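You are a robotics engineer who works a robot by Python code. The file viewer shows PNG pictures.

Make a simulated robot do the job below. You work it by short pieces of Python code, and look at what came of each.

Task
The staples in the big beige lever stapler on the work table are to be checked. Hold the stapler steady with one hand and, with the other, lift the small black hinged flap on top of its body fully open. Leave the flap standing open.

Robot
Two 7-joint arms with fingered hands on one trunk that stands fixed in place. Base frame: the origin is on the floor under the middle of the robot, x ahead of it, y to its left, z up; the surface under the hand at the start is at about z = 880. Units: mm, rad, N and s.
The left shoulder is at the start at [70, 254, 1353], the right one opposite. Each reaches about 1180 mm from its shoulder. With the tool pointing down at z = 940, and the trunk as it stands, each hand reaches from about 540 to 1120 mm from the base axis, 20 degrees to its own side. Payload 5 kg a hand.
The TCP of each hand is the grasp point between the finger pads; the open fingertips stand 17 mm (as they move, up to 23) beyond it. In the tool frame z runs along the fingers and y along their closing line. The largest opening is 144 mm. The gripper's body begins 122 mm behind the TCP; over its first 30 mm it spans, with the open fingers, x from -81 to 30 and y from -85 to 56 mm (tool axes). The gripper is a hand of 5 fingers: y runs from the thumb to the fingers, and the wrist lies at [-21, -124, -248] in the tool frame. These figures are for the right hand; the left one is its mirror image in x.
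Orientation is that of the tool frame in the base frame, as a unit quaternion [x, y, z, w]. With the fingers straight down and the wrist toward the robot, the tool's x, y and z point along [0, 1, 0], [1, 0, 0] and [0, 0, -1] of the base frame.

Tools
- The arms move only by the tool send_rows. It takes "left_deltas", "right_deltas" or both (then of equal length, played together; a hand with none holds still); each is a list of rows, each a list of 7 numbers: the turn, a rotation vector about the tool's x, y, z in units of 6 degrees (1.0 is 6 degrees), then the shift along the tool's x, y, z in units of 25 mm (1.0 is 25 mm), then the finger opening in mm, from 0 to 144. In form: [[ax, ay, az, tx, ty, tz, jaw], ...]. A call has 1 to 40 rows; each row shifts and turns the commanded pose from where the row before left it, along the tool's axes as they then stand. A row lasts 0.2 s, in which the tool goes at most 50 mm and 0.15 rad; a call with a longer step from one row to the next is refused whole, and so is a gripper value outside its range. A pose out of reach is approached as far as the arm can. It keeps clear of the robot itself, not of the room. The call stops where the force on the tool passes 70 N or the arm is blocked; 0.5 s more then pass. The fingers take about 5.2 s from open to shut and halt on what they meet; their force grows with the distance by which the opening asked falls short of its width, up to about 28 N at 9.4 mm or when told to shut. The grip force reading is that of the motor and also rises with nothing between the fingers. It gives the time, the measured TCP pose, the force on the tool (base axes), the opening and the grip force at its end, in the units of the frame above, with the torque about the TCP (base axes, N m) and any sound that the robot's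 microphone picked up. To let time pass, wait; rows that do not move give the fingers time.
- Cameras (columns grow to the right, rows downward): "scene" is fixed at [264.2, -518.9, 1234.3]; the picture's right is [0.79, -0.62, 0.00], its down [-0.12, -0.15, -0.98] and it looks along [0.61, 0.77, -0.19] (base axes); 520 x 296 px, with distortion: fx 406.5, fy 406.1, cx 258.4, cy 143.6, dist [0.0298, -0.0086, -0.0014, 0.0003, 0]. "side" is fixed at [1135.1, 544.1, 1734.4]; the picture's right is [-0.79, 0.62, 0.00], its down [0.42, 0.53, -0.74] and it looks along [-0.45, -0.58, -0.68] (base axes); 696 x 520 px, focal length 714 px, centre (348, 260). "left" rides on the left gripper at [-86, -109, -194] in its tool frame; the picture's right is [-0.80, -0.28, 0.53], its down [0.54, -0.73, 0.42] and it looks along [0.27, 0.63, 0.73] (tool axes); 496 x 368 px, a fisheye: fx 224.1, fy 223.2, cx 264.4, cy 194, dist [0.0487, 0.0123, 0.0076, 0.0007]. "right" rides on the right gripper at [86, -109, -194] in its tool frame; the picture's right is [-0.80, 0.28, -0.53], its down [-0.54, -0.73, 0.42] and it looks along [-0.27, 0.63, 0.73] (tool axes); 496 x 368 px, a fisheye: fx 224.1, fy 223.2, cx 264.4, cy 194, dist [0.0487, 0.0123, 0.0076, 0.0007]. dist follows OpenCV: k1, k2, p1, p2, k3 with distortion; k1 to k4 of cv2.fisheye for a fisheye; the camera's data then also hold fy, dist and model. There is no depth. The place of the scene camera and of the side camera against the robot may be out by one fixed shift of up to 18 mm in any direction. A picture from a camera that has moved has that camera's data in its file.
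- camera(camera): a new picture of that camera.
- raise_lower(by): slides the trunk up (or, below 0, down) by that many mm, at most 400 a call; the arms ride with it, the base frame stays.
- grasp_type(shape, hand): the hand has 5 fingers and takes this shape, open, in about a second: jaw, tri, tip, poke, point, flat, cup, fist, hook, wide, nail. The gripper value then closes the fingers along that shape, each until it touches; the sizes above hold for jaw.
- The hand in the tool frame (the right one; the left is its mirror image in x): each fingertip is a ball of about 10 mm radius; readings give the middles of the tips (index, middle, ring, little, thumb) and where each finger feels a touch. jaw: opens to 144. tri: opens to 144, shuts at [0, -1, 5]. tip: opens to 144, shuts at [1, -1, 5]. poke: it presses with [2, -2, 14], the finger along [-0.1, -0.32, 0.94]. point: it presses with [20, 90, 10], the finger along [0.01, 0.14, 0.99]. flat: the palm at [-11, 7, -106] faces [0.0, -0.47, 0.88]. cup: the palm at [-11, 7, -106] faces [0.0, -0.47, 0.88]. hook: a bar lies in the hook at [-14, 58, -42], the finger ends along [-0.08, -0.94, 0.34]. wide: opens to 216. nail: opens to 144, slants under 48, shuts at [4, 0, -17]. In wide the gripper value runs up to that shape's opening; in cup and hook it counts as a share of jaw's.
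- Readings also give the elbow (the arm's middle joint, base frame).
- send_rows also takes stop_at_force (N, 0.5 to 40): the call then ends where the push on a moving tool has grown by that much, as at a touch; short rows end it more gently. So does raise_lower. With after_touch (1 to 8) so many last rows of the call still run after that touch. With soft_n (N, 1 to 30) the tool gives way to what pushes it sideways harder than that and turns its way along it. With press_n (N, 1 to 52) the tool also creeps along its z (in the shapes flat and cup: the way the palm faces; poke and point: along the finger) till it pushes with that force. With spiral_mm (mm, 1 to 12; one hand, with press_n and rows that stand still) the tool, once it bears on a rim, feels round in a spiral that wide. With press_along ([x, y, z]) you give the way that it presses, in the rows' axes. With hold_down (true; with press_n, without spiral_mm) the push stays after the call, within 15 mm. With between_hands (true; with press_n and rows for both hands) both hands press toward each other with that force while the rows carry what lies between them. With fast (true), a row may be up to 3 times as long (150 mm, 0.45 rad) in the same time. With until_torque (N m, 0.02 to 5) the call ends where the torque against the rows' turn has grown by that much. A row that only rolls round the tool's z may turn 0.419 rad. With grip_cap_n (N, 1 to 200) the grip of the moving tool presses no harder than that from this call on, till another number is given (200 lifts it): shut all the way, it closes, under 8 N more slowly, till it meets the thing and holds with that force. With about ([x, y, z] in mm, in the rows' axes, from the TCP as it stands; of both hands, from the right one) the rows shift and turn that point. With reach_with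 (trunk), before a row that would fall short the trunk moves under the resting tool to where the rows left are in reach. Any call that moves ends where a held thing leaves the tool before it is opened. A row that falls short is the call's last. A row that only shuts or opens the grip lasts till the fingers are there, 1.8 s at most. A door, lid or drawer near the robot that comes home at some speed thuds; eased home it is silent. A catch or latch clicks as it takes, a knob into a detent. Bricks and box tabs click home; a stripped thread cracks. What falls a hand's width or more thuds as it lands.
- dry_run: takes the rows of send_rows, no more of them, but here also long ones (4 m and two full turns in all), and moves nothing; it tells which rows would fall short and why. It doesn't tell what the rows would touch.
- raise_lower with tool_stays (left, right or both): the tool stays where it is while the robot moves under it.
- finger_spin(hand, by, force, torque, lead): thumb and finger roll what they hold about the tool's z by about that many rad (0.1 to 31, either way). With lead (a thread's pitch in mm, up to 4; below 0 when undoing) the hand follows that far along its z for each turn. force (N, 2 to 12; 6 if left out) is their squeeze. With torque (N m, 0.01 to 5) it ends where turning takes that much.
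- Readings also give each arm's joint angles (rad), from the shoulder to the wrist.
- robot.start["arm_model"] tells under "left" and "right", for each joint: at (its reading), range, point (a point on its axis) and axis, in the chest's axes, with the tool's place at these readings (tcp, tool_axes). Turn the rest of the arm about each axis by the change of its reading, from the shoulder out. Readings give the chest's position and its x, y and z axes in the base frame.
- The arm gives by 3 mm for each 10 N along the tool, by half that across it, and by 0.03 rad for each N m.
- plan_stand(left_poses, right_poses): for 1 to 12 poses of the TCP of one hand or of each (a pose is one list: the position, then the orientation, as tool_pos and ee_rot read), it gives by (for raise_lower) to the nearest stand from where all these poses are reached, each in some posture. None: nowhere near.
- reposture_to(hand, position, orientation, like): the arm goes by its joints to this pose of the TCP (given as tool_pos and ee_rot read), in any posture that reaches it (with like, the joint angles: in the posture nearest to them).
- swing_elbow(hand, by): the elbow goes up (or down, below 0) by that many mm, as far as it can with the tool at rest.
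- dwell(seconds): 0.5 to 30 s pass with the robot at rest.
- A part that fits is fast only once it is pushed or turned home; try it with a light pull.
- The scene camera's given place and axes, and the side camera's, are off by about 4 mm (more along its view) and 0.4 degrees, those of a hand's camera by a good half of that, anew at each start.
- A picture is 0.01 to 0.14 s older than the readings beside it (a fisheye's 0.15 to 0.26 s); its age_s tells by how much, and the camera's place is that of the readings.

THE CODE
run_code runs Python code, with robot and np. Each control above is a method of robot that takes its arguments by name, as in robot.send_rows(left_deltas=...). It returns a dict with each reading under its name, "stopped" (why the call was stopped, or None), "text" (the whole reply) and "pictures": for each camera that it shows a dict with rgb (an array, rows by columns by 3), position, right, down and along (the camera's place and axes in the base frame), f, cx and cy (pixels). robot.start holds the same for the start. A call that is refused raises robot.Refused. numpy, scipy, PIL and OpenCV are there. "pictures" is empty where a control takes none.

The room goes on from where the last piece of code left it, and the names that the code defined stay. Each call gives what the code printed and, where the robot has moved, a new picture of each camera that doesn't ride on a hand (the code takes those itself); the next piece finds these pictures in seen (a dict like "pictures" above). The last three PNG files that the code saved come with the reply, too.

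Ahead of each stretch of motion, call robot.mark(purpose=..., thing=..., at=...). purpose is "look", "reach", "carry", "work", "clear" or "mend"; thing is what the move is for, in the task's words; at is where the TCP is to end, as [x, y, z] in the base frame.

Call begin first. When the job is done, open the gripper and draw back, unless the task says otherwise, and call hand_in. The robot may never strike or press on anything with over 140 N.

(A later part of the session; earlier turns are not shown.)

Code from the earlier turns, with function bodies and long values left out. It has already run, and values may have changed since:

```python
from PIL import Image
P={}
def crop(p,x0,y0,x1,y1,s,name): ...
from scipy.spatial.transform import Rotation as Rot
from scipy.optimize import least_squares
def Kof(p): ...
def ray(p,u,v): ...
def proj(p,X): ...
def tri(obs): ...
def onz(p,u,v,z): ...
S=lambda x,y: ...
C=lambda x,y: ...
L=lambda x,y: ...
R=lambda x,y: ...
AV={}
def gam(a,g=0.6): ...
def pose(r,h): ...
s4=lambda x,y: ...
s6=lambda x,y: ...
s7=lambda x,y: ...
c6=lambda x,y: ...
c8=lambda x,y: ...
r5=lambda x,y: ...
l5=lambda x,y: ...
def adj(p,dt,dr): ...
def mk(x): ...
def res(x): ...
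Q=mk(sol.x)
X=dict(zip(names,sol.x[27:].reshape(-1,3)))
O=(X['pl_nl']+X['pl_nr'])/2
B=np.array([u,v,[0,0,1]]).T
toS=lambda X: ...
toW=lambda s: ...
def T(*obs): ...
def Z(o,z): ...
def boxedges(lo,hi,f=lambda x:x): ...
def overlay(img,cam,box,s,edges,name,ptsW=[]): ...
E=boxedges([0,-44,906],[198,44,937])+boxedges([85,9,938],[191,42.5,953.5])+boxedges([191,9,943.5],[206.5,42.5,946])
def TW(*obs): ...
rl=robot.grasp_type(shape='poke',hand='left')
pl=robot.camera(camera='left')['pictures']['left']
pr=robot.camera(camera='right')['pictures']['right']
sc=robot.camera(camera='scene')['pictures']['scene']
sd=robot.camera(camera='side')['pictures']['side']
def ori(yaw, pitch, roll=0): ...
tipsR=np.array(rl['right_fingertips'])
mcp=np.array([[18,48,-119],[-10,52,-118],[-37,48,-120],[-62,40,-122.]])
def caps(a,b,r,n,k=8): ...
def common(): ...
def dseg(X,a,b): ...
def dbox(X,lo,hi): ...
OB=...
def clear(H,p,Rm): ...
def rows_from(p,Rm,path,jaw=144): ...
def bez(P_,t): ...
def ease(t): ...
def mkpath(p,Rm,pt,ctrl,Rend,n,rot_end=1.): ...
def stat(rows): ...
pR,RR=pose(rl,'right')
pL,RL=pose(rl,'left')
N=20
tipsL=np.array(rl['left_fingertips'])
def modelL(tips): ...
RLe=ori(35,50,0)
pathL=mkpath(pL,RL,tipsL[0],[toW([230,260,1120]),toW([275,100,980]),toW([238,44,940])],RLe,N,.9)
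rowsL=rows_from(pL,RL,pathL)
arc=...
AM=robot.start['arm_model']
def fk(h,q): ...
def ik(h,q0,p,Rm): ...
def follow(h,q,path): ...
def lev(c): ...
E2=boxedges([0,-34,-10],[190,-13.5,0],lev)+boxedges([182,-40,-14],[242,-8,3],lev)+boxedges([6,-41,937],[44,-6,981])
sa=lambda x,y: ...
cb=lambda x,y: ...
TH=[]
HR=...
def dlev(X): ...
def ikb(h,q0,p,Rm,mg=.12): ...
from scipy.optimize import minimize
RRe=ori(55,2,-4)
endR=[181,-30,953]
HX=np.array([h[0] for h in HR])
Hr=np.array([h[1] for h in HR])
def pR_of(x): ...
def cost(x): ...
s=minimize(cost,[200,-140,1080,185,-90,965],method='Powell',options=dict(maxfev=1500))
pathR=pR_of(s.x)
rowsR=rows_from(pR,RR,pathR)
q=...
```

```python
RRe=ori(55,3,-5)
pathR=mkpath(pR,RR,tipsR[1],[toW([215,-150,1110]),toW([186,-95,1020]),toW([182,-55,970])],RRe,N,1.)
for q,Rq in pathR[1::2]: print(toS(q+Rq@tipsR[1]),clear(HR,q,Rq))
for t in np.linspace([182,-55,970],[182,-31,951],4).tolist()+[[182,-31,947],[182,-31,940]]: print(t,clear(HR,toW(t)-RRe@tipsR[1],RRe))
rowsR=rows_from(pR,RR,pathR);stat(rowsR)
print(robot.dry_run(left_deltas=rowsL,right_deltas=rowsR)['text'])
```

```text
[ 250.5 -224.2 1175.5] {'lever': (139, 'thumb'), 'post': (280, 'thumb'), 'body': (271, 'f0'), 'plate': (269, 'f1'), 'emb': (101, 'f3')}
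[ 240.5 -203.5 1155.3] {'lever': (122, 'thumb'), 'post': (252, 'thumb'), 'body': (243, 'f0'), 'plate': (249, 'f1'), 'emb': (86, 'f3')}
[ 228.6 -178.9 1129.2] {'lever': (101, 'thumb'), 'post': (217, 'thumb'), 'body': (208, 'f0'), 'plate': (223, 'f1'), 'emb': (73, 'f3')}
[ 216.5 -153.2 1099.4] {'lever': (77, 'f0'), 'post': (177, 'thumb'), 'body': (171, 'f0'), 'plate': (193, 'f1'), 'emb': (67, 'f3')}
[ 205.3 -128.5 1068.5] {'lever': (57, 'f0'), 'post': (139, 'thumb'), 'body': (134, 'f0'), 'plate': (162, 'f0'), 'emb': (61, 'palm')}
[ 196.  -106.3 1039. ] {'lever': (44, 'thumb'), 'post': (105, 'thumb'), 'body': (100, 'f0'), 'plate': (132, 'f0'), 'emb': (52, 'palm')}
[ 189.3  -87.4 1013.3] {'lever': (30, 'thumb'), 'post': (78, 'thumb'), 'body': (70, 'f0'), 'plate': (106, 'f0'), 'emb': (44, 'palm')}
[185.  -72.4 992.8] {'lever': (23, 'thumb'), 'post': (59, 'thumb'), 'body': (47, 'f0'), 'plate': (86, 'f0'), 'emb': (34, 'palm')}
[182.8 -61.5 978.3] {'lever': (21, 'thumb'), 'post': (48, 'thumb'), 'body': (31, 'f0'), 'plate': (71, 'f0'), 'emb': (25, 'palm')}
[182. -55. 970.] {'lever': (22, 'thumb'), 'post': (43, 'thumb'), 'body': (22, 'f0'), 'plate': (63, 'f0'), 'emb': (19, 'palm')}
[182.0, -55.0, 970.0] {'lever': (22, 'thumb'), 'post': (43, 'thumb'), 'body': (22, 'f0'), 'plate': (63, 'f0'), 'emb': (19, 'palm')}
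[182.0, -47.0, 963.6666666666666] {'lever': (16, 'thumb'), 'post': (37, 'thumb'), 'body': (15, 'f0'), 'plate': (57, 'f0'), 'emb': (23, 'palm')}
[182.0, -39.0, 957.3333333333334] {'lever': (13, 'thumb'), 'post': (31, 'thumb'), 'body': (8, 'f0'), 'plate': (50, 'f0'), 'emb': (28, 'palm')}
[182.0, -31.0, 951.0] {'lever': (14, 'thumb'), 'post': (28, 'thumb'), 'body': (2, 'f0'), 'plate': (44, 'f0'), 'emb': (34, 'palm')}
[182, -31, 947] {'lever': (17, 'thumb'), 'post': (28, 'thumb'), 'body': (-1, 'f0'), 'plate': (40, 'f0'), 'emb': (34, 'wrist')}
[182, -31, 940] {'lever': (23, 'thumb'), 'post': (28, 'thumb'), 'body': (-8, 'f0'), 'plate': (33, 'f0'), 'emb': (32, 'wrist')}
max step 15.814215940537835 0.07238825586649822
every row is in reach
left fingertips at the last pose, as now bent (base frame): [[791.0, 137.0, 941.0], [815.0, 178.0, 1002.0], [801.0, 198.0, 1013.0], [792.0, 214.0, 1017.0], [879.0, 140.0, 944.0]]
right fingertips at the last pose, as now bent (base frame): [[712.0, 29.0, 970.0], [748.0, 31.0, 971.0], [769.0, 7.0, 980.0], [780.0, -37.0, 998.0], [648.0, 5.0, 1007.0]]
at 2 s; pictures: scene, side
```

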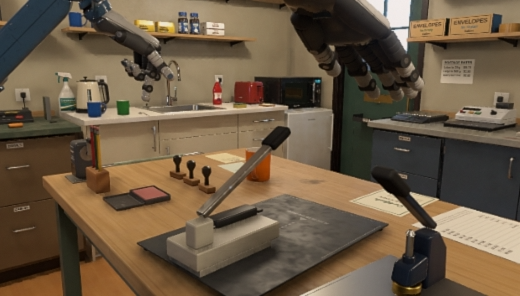

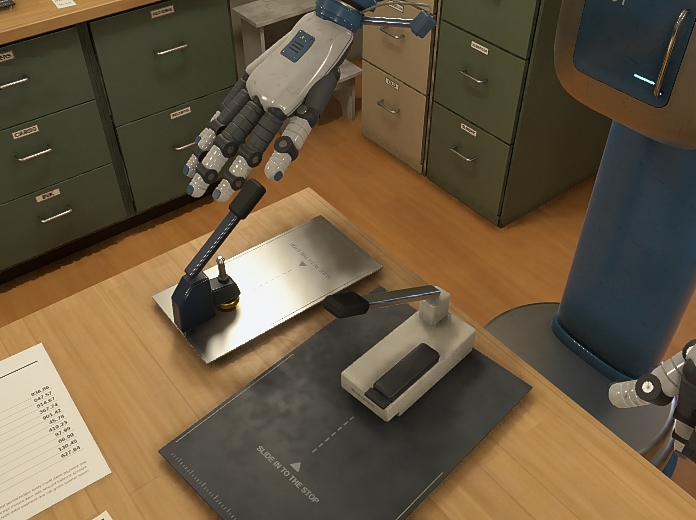

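```python
print(TW(sa(535,985),('scene',377,171),('right',289,267)))
N=16
pathR=mkpath(pR,RR,tipsR[1],[toW([222,-170,1130]),toW([192,-110,1055]),toW([185,-80,1003])],RRe,N,1.)
pathL=mkpath(pL,RL,tipsL[0],[toW([225,260,1120]),toW([272,115,995]),toW([248,58,950])],RLe,N,.95)
rowsR=rows_from(pR,RR,pathR);rowsL=rows_from(pL,RL,pathL);stat(rowsR);stat(rowsL)
print({n:min(clear(HR,*x)[n][0] for x in pathR) for n in OB})
d=robot.dry_run(left_deltas=rowsL,right_deltas=rowsR)['text'];print(d)
def hands(name='c.png'):
    global pl,pr
    pl=robot.camera(camera='left')['pictures']['left'];pr=robot.camera(camera='right')['pictures']['right']
    Image.fromarray(np.hstack([pl['rgb'],pr['rgb']])).resize((1984,736),Image.BICUBIC).save(name)
def fixed():
    global sc,sd
    sc=robot.camera(camera='scene')['pictures']['scene'];sd=robot.camera(camera='side')['pictures']['side']
if d.startswith('every'):
    robot.mark(purpose="reach",thing="stapler body (right hand) and its black flap (left hand)",at=pathR[-1][0].round().tolist())
    r=robot.send_rows(left_deltas=rowsL,right_deltas=rowsR);print(r['text'])
    hands();fixed();crop(gam(sc['rgb']),130,80,430,296,5,'a.png');crop(gam(sd['rgb']),200,130,540,500,4,'b.png')
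```

```text
(array([ 718.1, -207.8, 1096.9]), [2.5, 4.0, 3.4])
max step 16.054736798792522 0.09036016872639316
max step 36.281048996915 0.09785594224375876
{'lever': 46, 'post': 79, 'body': 62, 'plate': 96, 'emb': 22}
every row is in reach
left fingertips at the last pose, as now bent (base frame): [[800.0, 152.0, 952.0], [823.0, 193.0, 1012.0], [810.0, 213.0, 1023.0], [800.0, 229.0, 1027.0], [887.0, 155.0, 954.0]]
right fingertips at the last pose, as now bent (base frame): [[718.0, 4.0, 1003.0], [754.0, 7.0, 1004.0], [776.0, -18.0, 1013.0], [786.0, -62.0, 1031.0], [655.0, -19.0, 1040.0]]
t: 7.1
left_tool_pos: [797.5, 152.7, 966.0]
left_ee_rot: [0.363, 0.831, -0.386, -0.17]
left_contact_force: [0.3, -0.5, 0.4]
left_ft_torque: [0.01, -0.03, -0.01]
left_finger_gap: 0.0
left_finger_force: 0.0
left_shape: poke
left_fingertips: [[-2.8, 5.3, 0.5], [12.9, -5.3, -66.3], [36.3, -10.7, -78.8], [53.1, -12.0, -88.1], [-9.3, -3.5, -58.7]]
left_joint angles: [1.047, 0.403, -0.819, 1.143, 1.119, -1.859, 1.278]
left_elbow: [465.9, 415.9, 1153.3]
right_tool_pos: [669.7, -120.6, 983.3]
right_ee_rot: [0.238, 0.97, -0.036, 0.037]
right_contact_force: [0.3, 0.1, 0.0]
right_ft_torque: [0.0, 0.01, 0.05]
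right_finger_gap: 0.2
right_finger_force: 0.0
right_shape: flat
right_fingertips: [[16.6, 131.5, -29.3], [-16.0, 150.8, -28.0], [-46.5, 139.1, -33.7], [-76.5, 103.9, -46.7], [57.5, 80.0, -67.7]]
right_joint angles: [1.815, 0.785, -2.135, 1.983, -1.772, 0.562, -2.974]
right_elbow: [415.6, -562.2, 1418.8]
left joints allow a turn about the tool's z of: [2.094, -0.873]
right joints allow a turn about the tool's z of: [6.109, 0.0]
trunk travel left (down, up): [-451.0, 489.0]
chest position: [8.9, -0.3, 1352.8]
chest axes: [[1.0, 0.0, -0.0064], [0.0, 1.0, 0.0002], [0.0064, -0.0002, 1.0]]
at 7 s; pictures: scene, side, c.png, a.png, b.png
```

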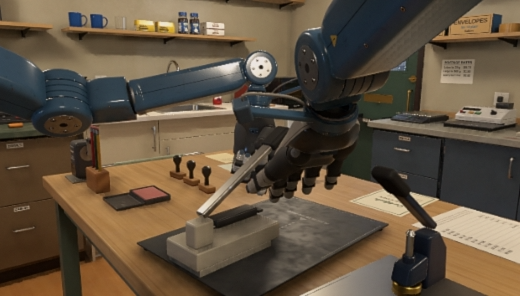

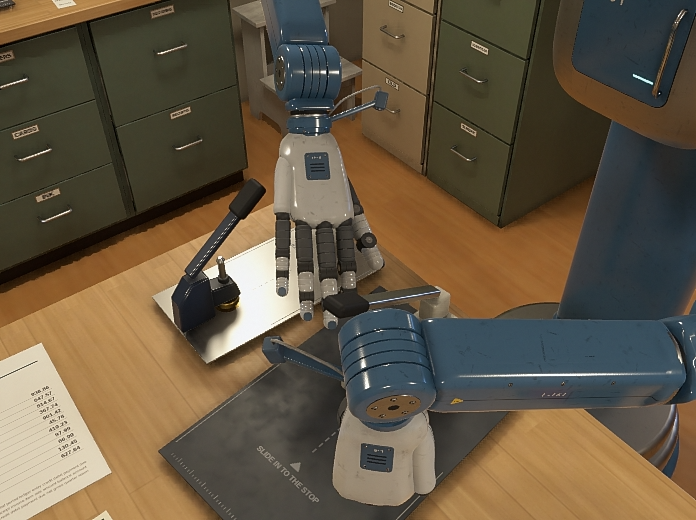

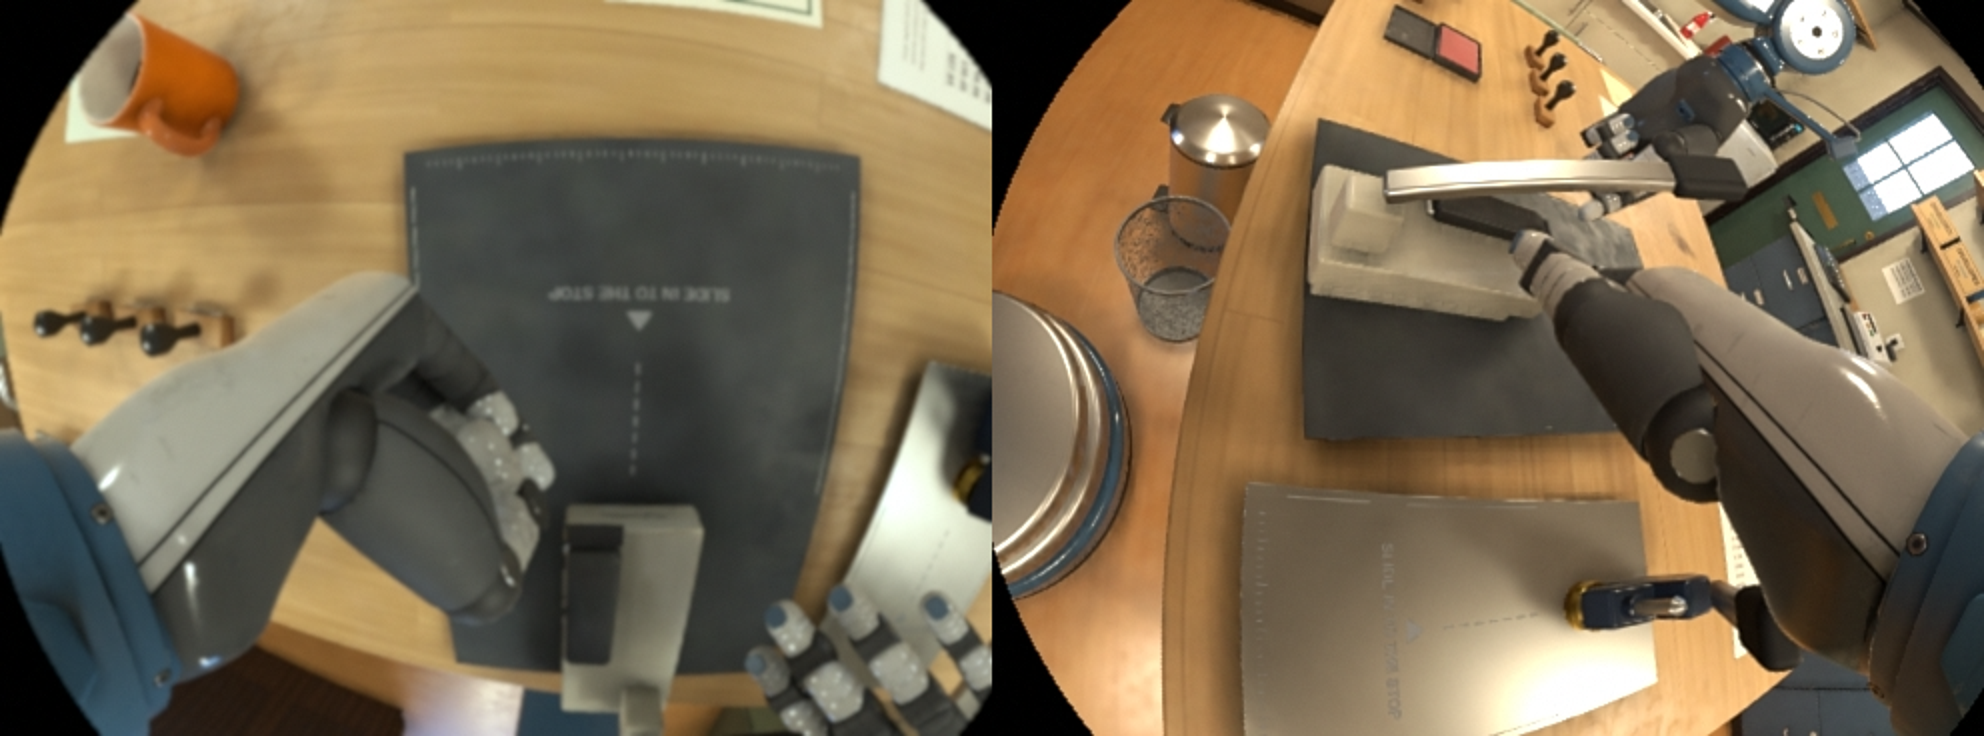

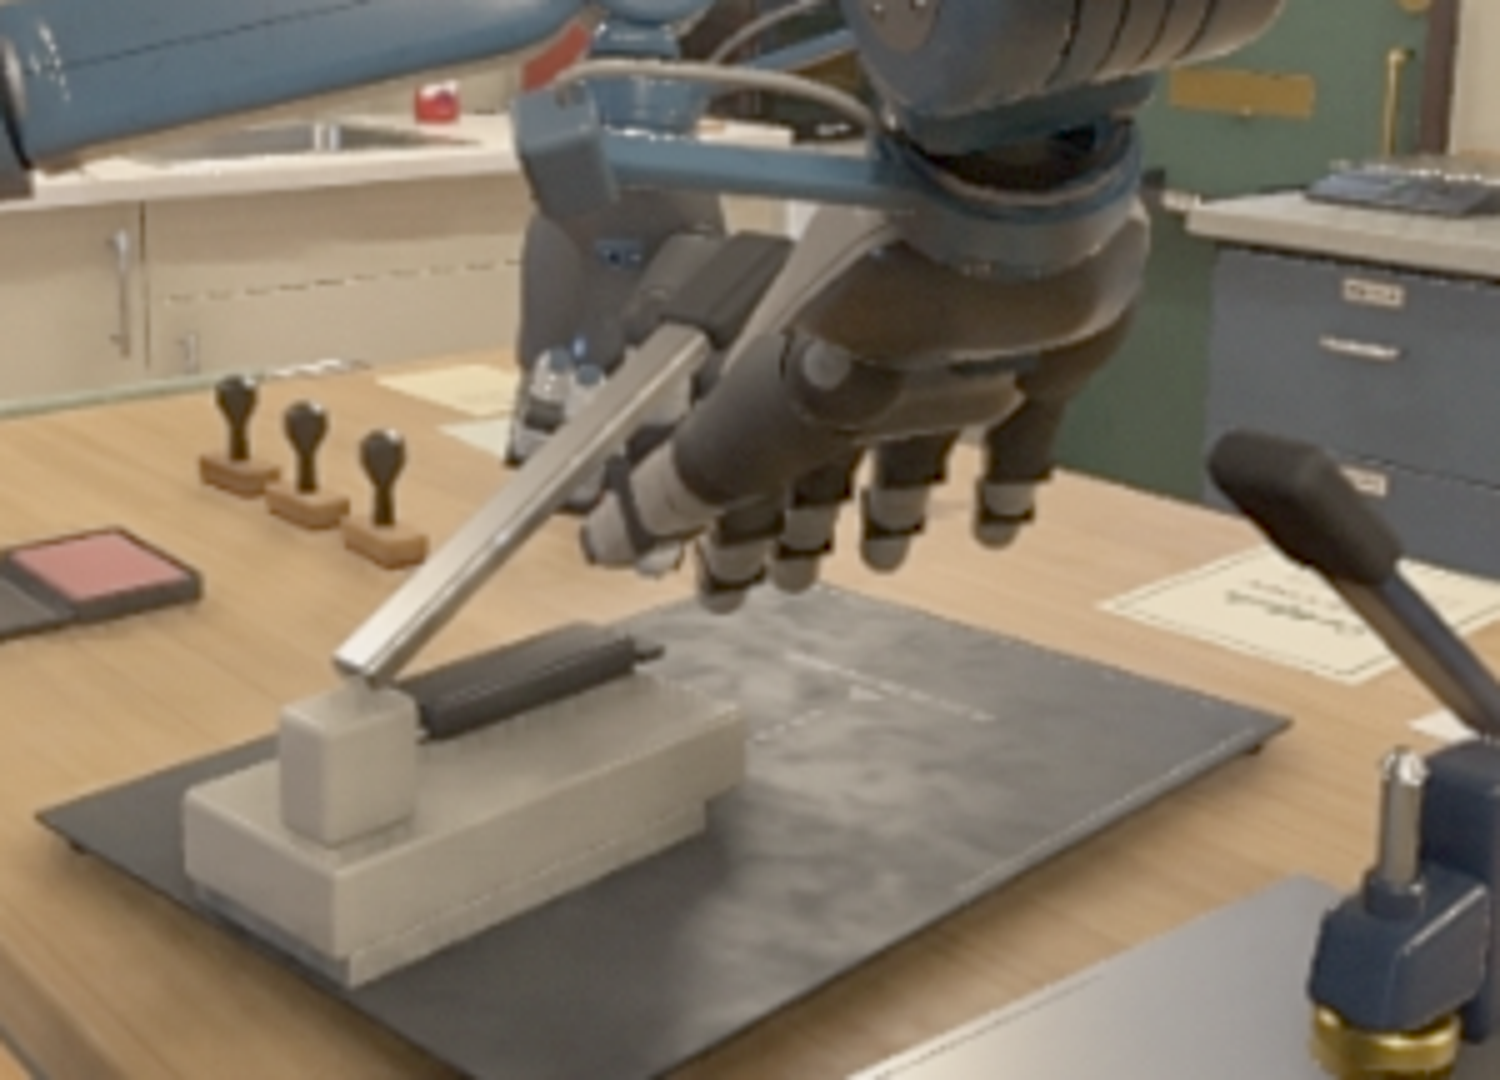

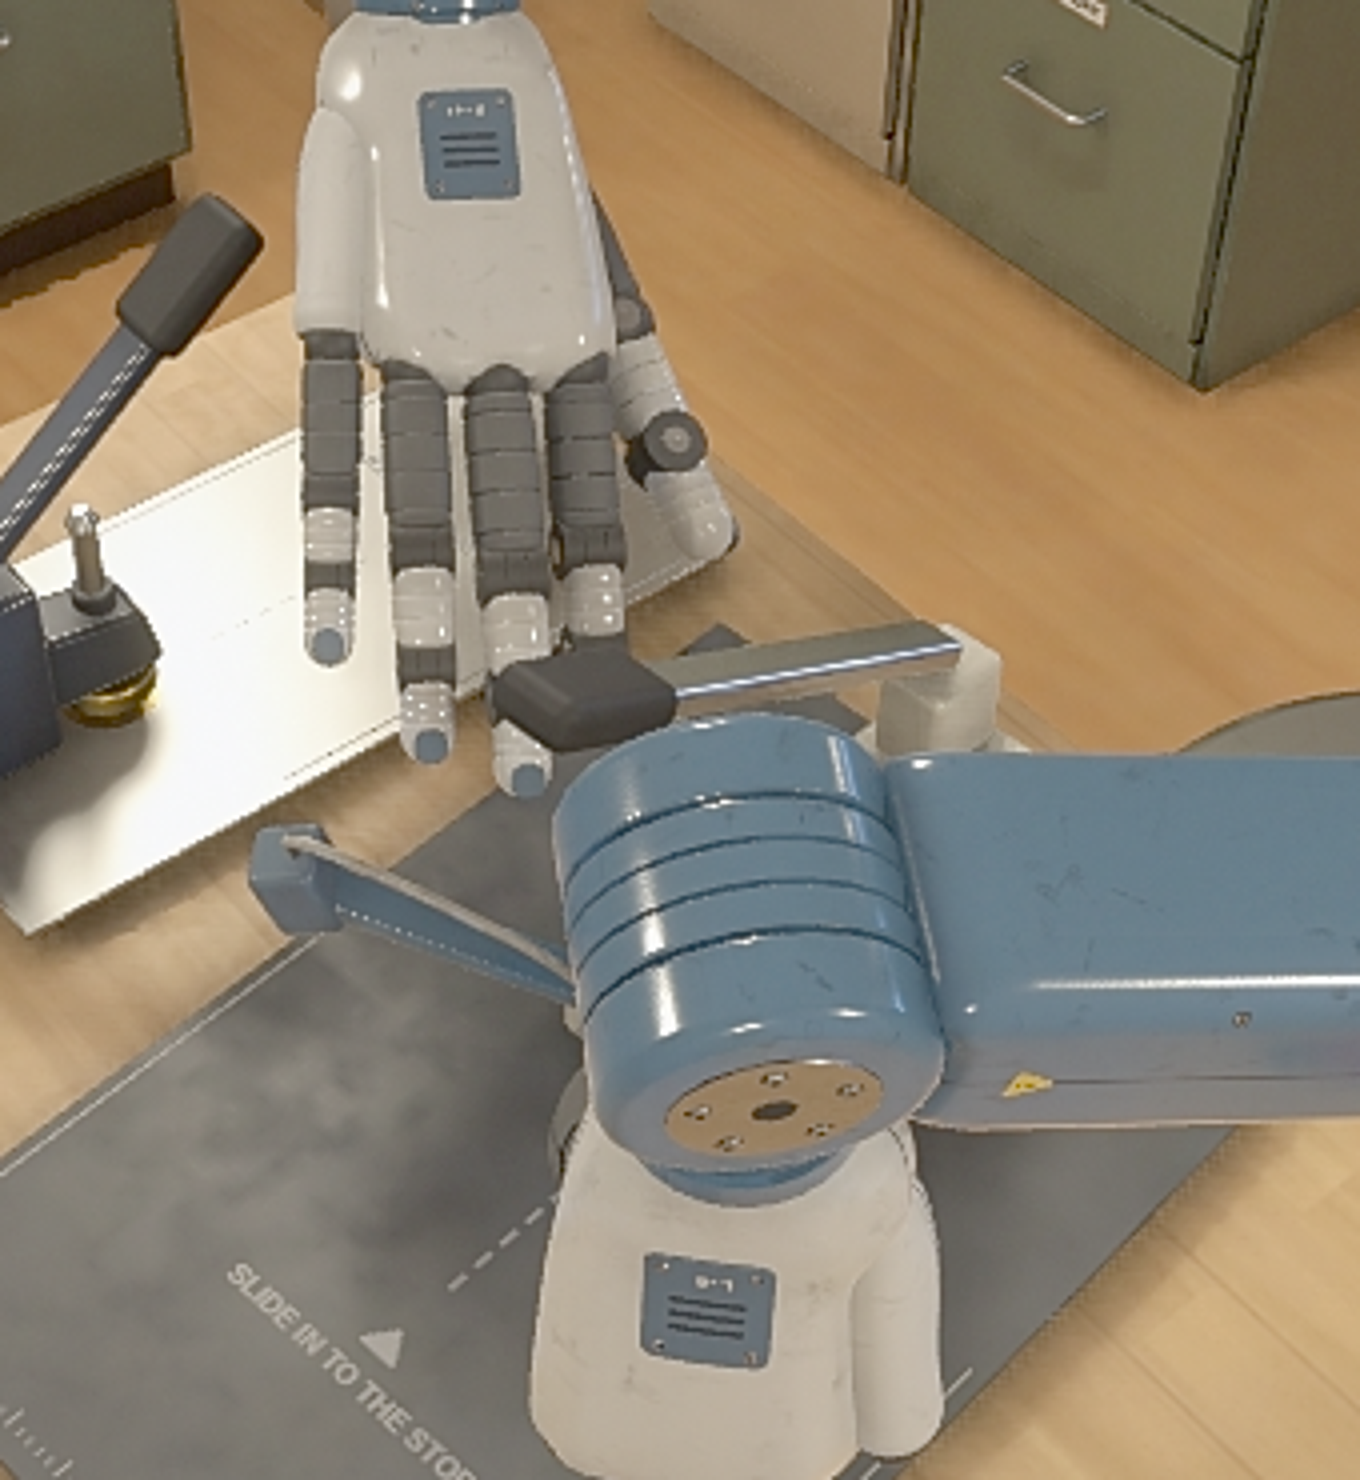

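```python
def corr(c,p):
    A0=np.array([P[c][k] for k in('right','down','along')]).T;A1=np.array([Q[c][k] for k in('right','down','along')]).T;A=np.array([p[k] for k in('right','down','along')]).T
    An=A@A0.T@A1;q=dict(p);q['position']=p['position']+A@A0.T@(Q[c]['position']-P[c]['position'])
    for i,k in enumerate(('right','down','along')): q[k]=An[:,i]
    return q
def avg(c,n=6): return np.mean([robot.camera(camera=c)['pictures'][c]['rgb'].astype(float) for _ in range(n)],0).astype(np.uint8)
def tipsW(r,h):
    p,Rm=pose(r,h);return p+np.array(r[h+'_fingertips'])@Rm.T
TL=tipsW(r,'left');TRr=tipsW(r,'right');print(toS(TL),toS(TRr))
il=avg('left');ir=avg('right');pl1,pr1,r1=pl,pr,r
overlay(gam(il),corr('left',pl),(240,190,440,368),6,E,'a.png',[TL[0]]+list(TRr)+[X['tri']])
overlay(gam(ir),corr('right',pr),(145,50,345,180),7,E+E2,'b.png',[TL[0],TRr[4]])
crop(gam(il),240,190,370,368,7,'c.png')
```

```text
[[ 249.9   58.1  961.6]
 [ 277.2   96.2 1012.8]
 [ 268.7  118.9 1025. ]
 [ 264.2  136.2 1032.1]
 [ 286.1   75.4 1006.5]] [[ 144.   -75.9 1004.1]
 [ 181.8  -79.  1004.7]
 [ 199.6 -105.4 1013.7]
 [ 203.2 -150.1 1031.1]
 [  79.2  -90.8 1041.4]]
at 7 s; pictures: a.png, b.png, c.png
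```

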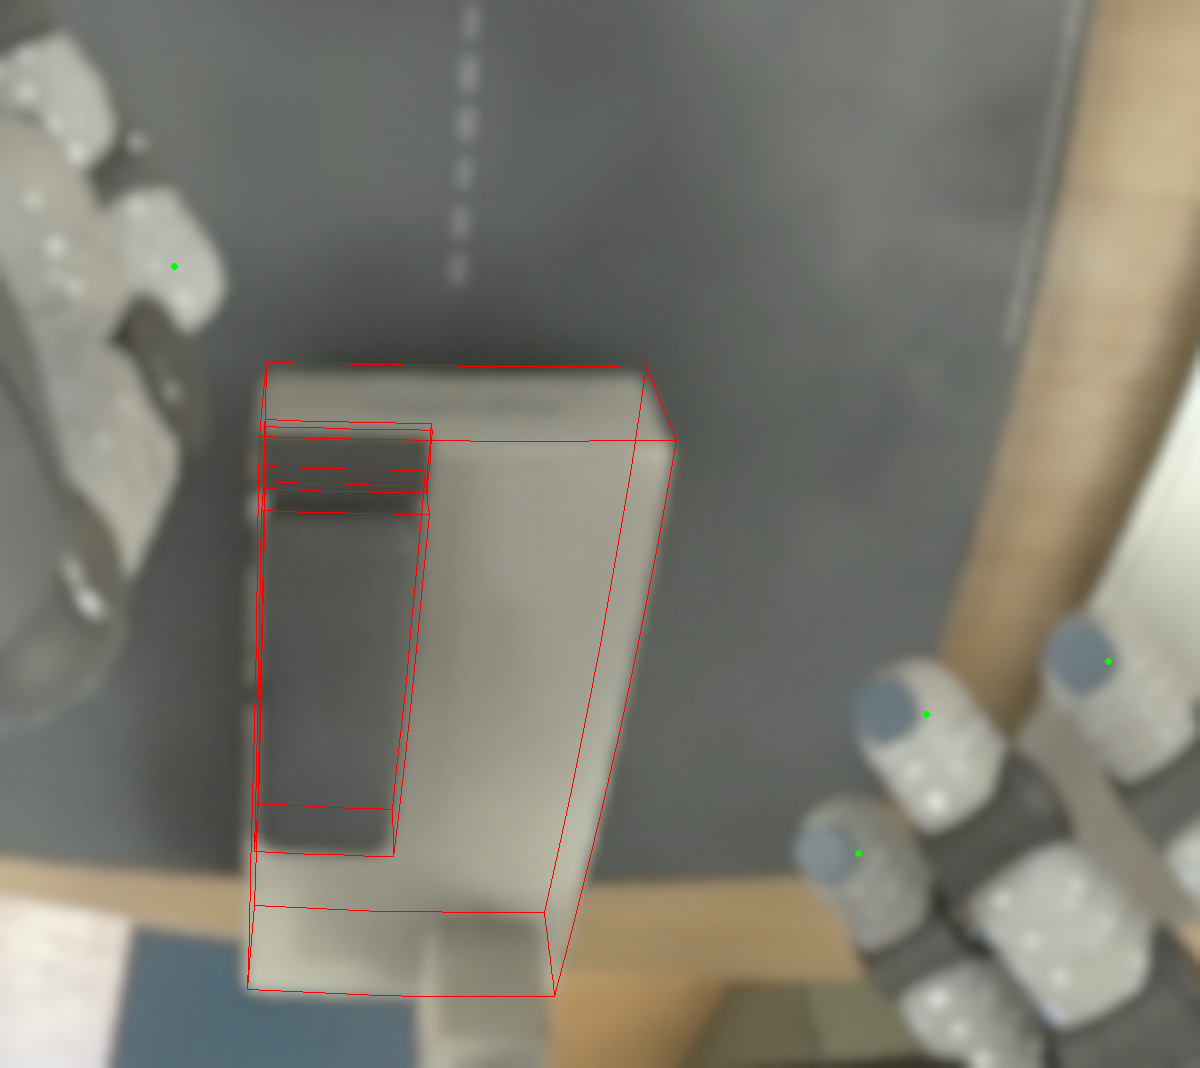

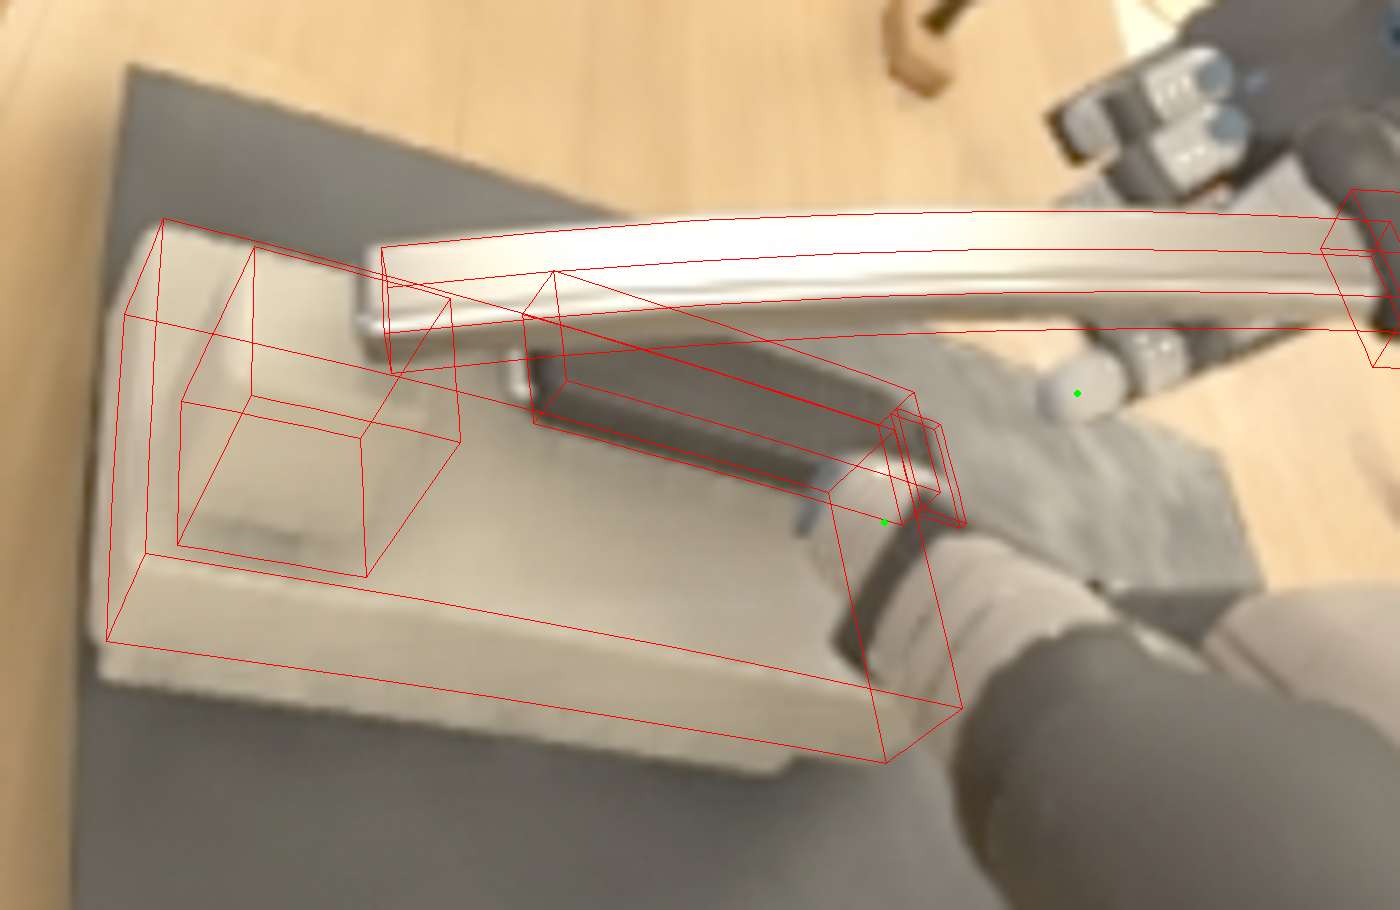

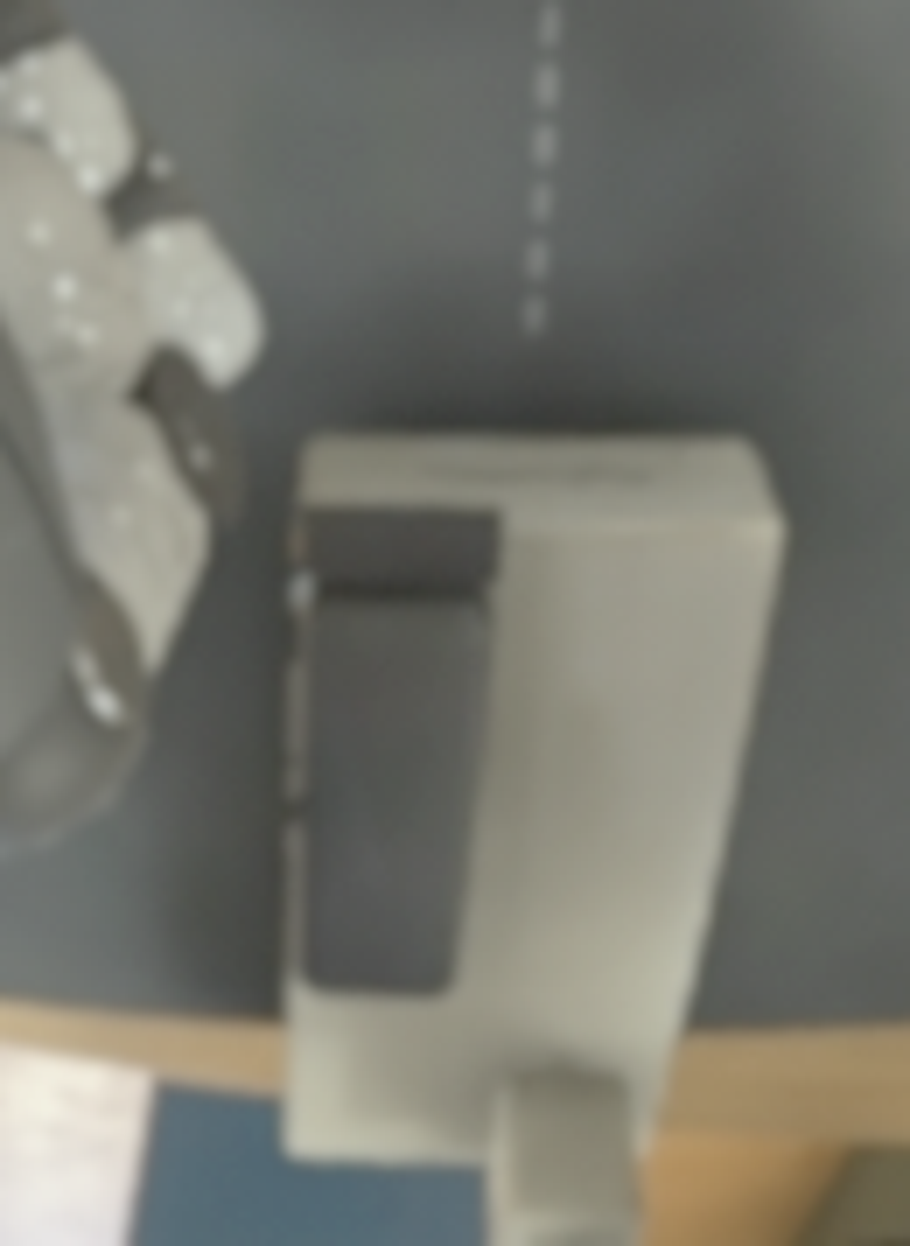

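```python
pR,RR=pathR[-1]
RRh=ori(54,3,-5)
pa=mkpath(pR,RR,tipsR[1],[toW([181,-52,962]),toW([179,-31,952])],RRh,7)
print({n:min(clear(HR,*x)[n][0] for x in pa) for n in OB})
rows=rows_from(pR,RR,pa);d=robot.dry_run(right_deltas=rows)['text'];print(d)
def show(r,hs=('left','right')):
    print('t',r['t'],'stopped',r['stopped'])
    for h in hs: print(h,'tips',toS(tipsW(r,h))[:2].tolist(),'F(uvz)',(np.array(r[h+'_contact_force'])@B).round(1),r[h+'_ft_torque'],r[h+'_fingertips'][:2])
    print('\n'.join(l for l in r['text'].split('\n') if not any(k in l for k in('tool_pos','ee_rot','contact_force','ft_torque','finger_gap','_shape','fingertips','elbow','trunk travel','chest axes'))))
if d.startswith('every'):
    robot.mark(purpose="reach",thing="stapler body, to hold it steady",at=pa[-1][0].round().tolist())
    r=robot.send_rows(right_deltas=rows);show(r)
    if not r['stopped']:
        robot.mark(purpose="work",thing="hold the stapler steady",at=(pa[-1][0]-[0,0,8]).round().tolist())
        r=robot.send_rows(right_deltas=[[0,0,0,0,0,0,144]]*8,press_n=8,press_along=(RRh.T@[0,0,-1.]).tolist(),hold_down=True);show(r)
    hands();fixed();crop(gam(sc['rgb']),130,80,430,296,5,'a.png')
```

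```text
{'lever': 11, 'post': 25, 'body': 3, 'plate': 45, 'emb': 19}
every row is in reach
right fingertips at the last pose, as now bent (base frame): [[706.0, 53.0, 952.0], [742.0, 55.0, 953.0], [763.0, 30.0, 962.0], [773.0, -14.0, 980.0], [642.0, 30.0, 989.0]]
t 9.7 stopped None
left tips [[249.8, 57.9, 961.6], [276.9, 96.1, 1012.8]] F(uvz) [ 0.3 -1.4  0.4] [0.03, 0.02, -0.01] [[-2.8, 5.3, 0.5], [12.9, -5.3, -66.3]]
right tips [[140.9, -28.7, 952.5], [178.6, -32.5, 953.0]] F(uvz) [ 0.5  0.  -0.5] [-0.03, 0.01, 0.02] [[16.6, 131.5, -29.3], [-16.0, 150.8, -28.0]]
t: 9.7
left_finger_force: 0.1
left_joint angles: [1.047, 0.403, -0.819, 1.141, 1.119, -1.855, 1.276]
right_finger_force: 0.0
right_joint angles: [1.696, 0.689, -2.108, 1.965, -2.009, 0.564, -2.728]
right joints allow a turn about the tool's z of: [6.109, 0.0]
chest position: [8.6, -0.3, 1354.1]
t 11.7 stopped None
left tips [[249.7, 57.8, 961.7], [276.9, 95.9, 1013.0]] F(uvz) [ 0.4 -0.3 -0.2] [-0.03, 0.0, 0.01] [[-2.8, 5.3, 0.5], [12.9, -5.3, -66.3]]
right tips [[144.1, -23.2, 947.8], [179.5, -30.8, 943.0]] F(uvz) [-0.7 -1.1  5. ] [0.68, -0.41, 0.05] [[16.7, 136.7, -35.7], [-15.8, 151.7, -28.5]]
t: 11.7
left_mean force: [0.03, 0.14, 0.04]
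left_finger_force: 0.0
left_joint angles: [1.047, 0.401, -0.819, 1.14, 1.117, -1.855, 1.276]
right_mean force: [-0.62, -0.67, 2.87]
right_still pressing with: 8
right_finger_force: 0.1
right_touch: [-, [-15.1, 151.6, -22.4], -, -, -]
right_joint angles: [1.66, 0.698, -2.101, 1.958, -2.063, 0.538, -2.712]
right joints allow a turn about the tool's z of: [6.109, 0.0]
chest position: [7.7, -0.9, 1353.9]
at 12 s; pictures: scene, side, c.png, a.png
```

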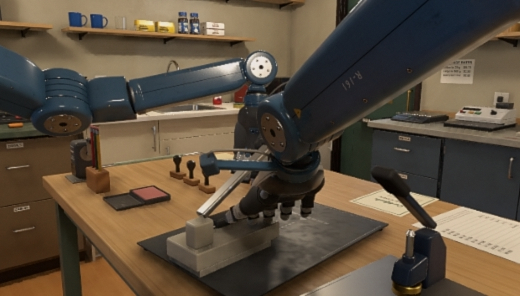

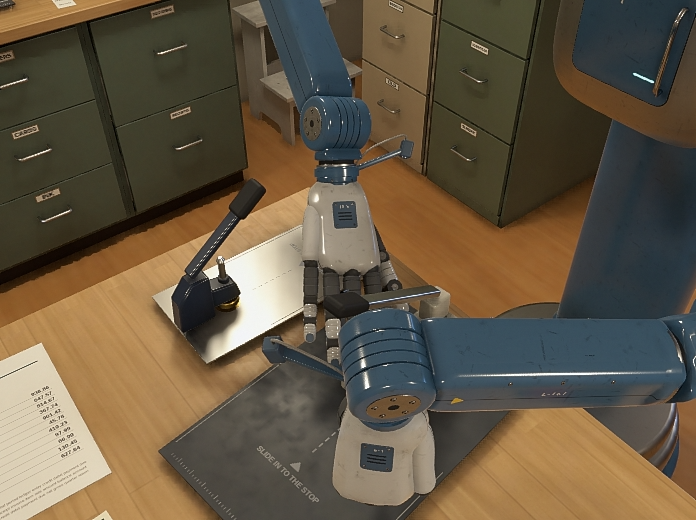

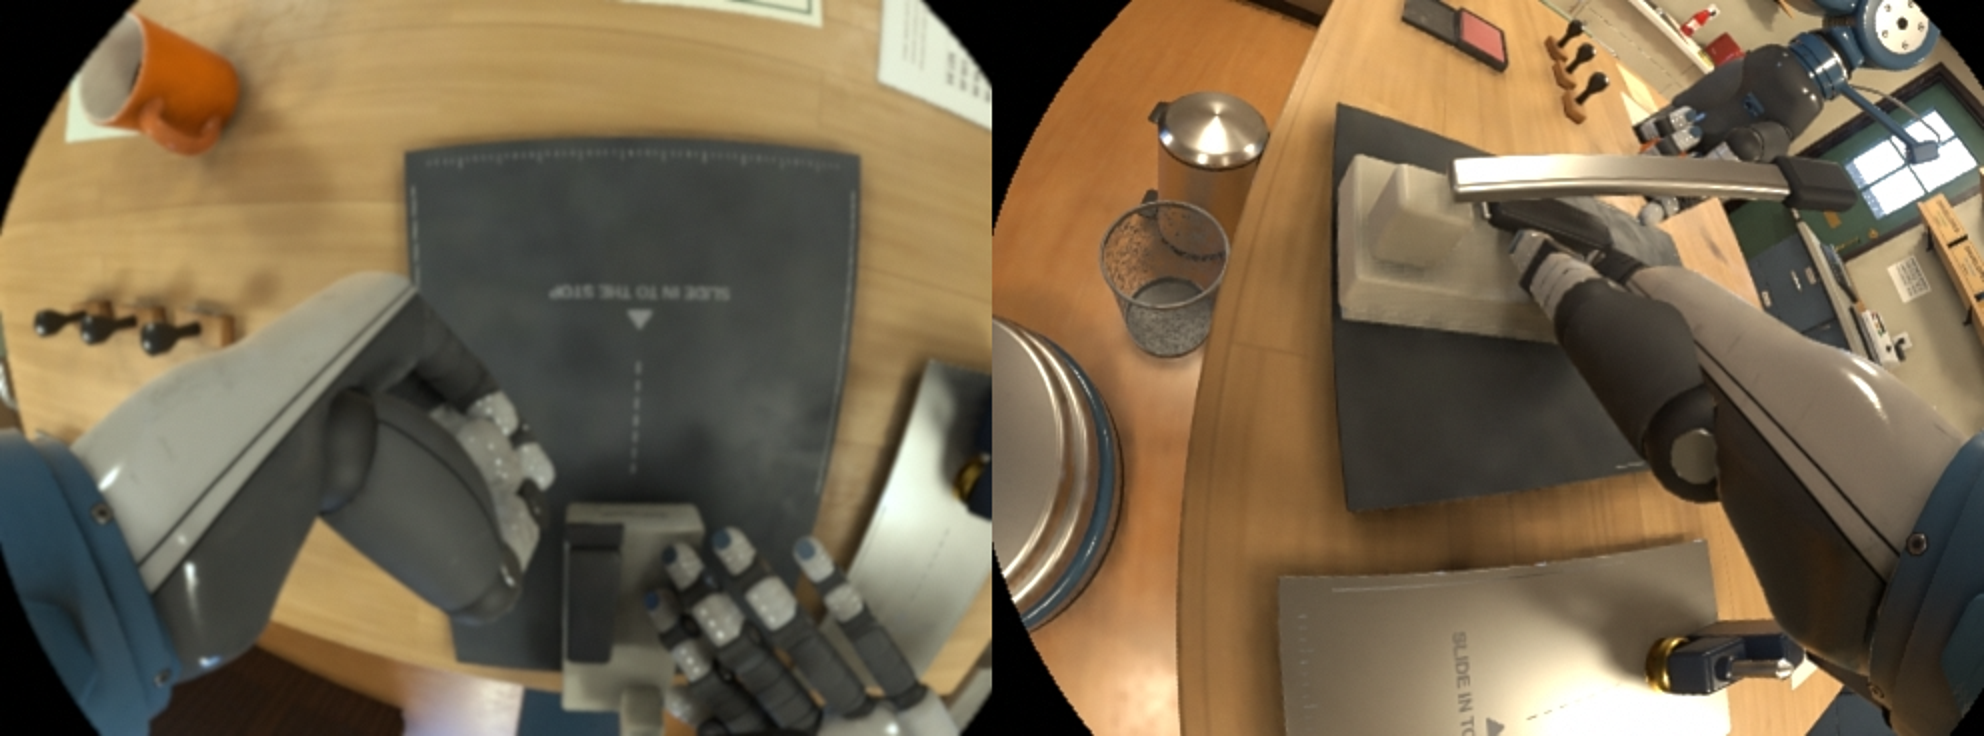

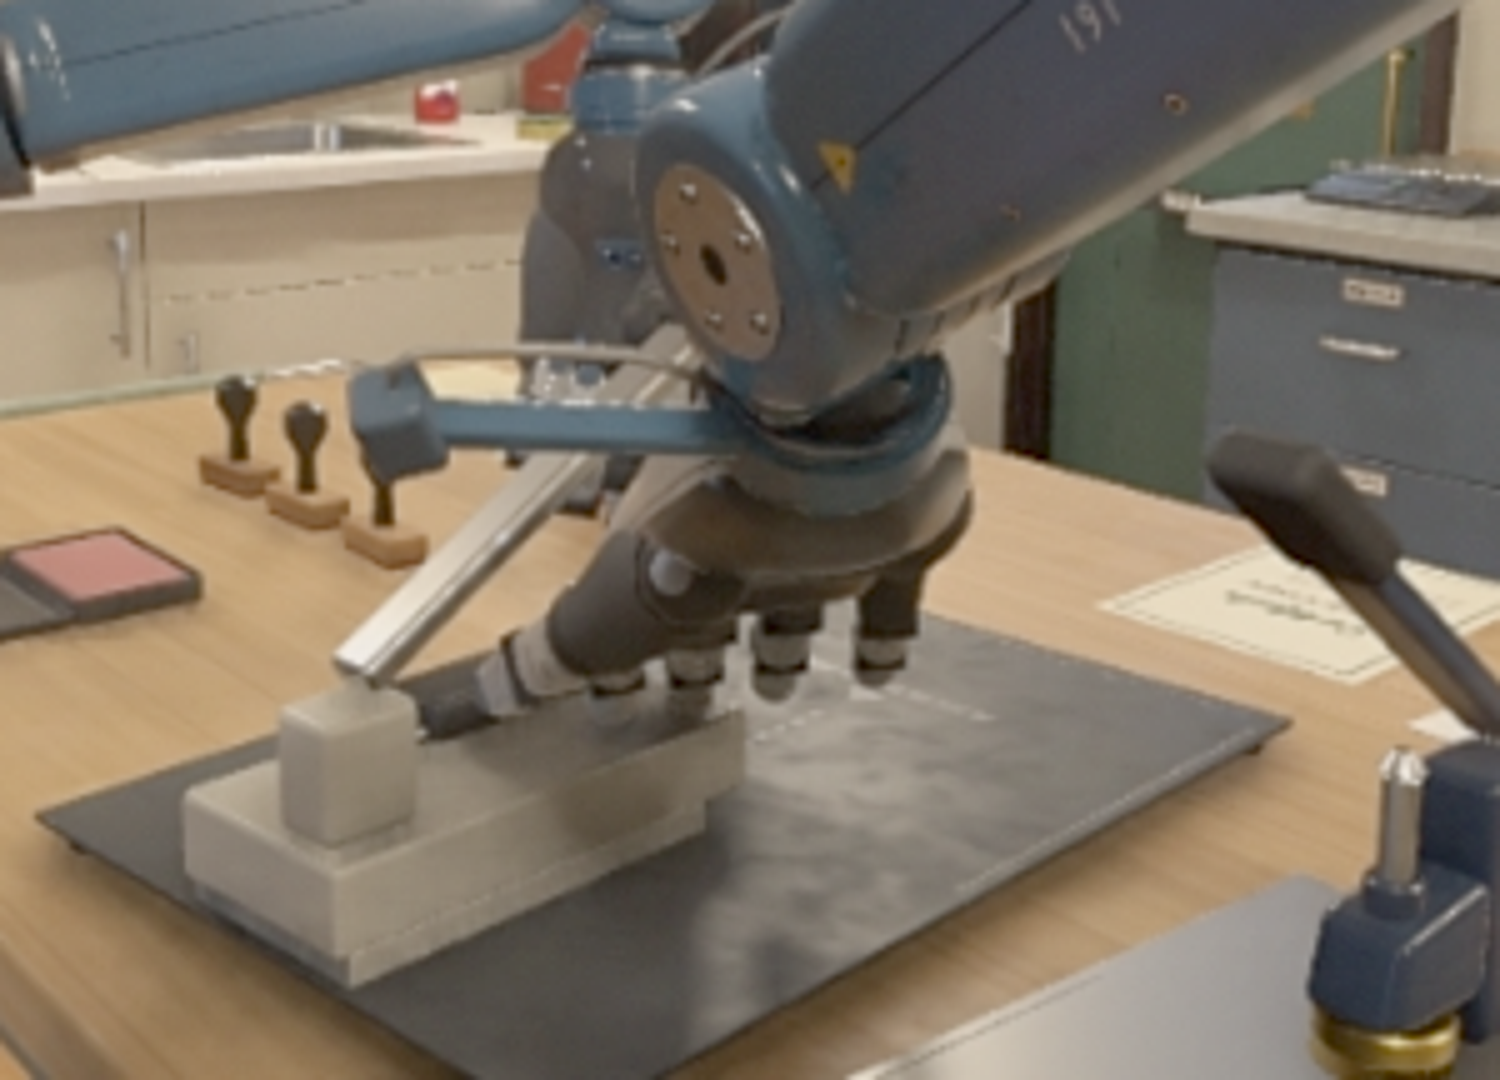

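```python
tipL=np.array(r['left_fingertips'][0]);HL=modelL(np.array(r['left_fingertips']))
pL,RL=pathL[-1]
pa=mkpath(pL,RL,tipL,[toW([232,38,928]),toW([213,27,926])],RLe,7)
print({n:min(clear(HL,*x)[n][0] for x in pa) for n in OB})
rows=rows_from(pL,RL,pa)
pb=[(toW([213-1.5*i,27,926])-RLe@tipL,RLe) for i in range(1,8)]
d=robot.dry_run(left_deltas=rows+rows_from(*pa[-1],pb))['text'];print(d)
if d.startswith('every'):
    robot.mark(purpose="reach",thing="tab of the stapler's black flap",at=pb[3][0].round().tolist())
    r=robot.send_rows(left_deltas=rows);show(r)
    if not r['stopped']:
        r=robot.send_rows(left_deltas=rows_from(*pa[-1],pb),stop_at_force=1.8);show(r)
    hands();fixed();crop(gam(sc['rgb']),130,80,430,296,5,'a.png')
    overlay(gam(avg('left')),corr('left',pl),(200,170,400,350),6,E,'b.png',[tipsW(r,'left')[0]])
```

```text
{'lever': 65, 'post': 166, 'body': 5, 'plate': 15, 'emb': 274}
every row is in reach
left fingertips at the last pose, as now bent (base frame): [[758.0, 115.0, 928.0], [780.0, 157.0, 978.0], [769.0, 178.0, 991.0], [762.0, 195.0, 998.0], [791.0, 137.0, 972.0]]
t 13.6 stopped None
left tips [[210.9, 27.6, 926.0], [238.1, 65.7, 977.3]] F(uvz) [-0.2 -0.3 -0.7] [0.0, 0.0, 0.0] [[-2.8, 5.3, 0.5], [12.9, -5.3, -66.3]]
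right tips [[144.6, -22.2, 948.4], [179.9, -30.9, 943.8]] F(uvz) [-0.7 -1.1  7.1] [1.02, -0.68, 0.04] [[17.6, 136.8, -35.2], [-15.5, 150.8, -27.9]]
t: 13.6
left_finger_force: 0.2
left_joint angles: [0.965, 0.396, -0.824, 1.246, 1.098, -1.831, 1.356]
right_still pressing with: 8
right_finger_force: 0.1
right_touch: [-, [-13.3, 150.8, -19.9], -, -, -]
right_joint angles: [1.651, 0.705, -2.096, 1.958, -2.084, 0.529, -2.7]
left joints allow a turn about the tool's z of: [2.269, -1.047]
chest position: [7.2, -1.0, 1353.9]
t 15.0 stopped stopped in row 5 (left hand): the force on the tool changed by as much as was asked; the commanded pose now lies on the row's line, as far along as the tool got
left tips [[207.7, 28.2, 929.5], [235.2, 66.1, 978.3]] F(uvz) [ 4.3  1.1 -2.1] [-0.02, -0.03, 0.01] [[-2.4, 3.4, -1.0], [12.9, -5.3, -66.3]]
right tips [[143.3, -22.0, 946.9], [178.7, -30.6, 942.5]] F(uvz) [-2.  -0.2  8. ] [1.05, -0.71, 0.03] [[17.6, 136.8, -35.2], [-15.5, 150.8, -27.9]]
t: 15.0
left_finger_force: 0.1
left_touch: [[4.2, 2.0, 9.5], -, -, -, -]
left_joint angles: [0.958, 0.401, -0.82, 1.264, 1.1, -1.834, 1.365]
right_still pressing with: 8
right_finger_force: 0.1
right_touch: [-, [-14.3, 151.2, -20.5], -, -, -]
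right_joint angles: [1.646, 0.707, -2.093, 1.962, -2.1, 0.531, -2.693]
left joints allow a turn about the tool's z of: [2.269, -1.047]
chest position: [7.8, -0.8, 1353.8]
stopped in row 5 (left hand): the force on the tool changed by as much as was asked; the commanded pose now lies on the row's line, as far along as the tool got
at 15 s; pictures: scene, side, c.png, a.png, b.png
```

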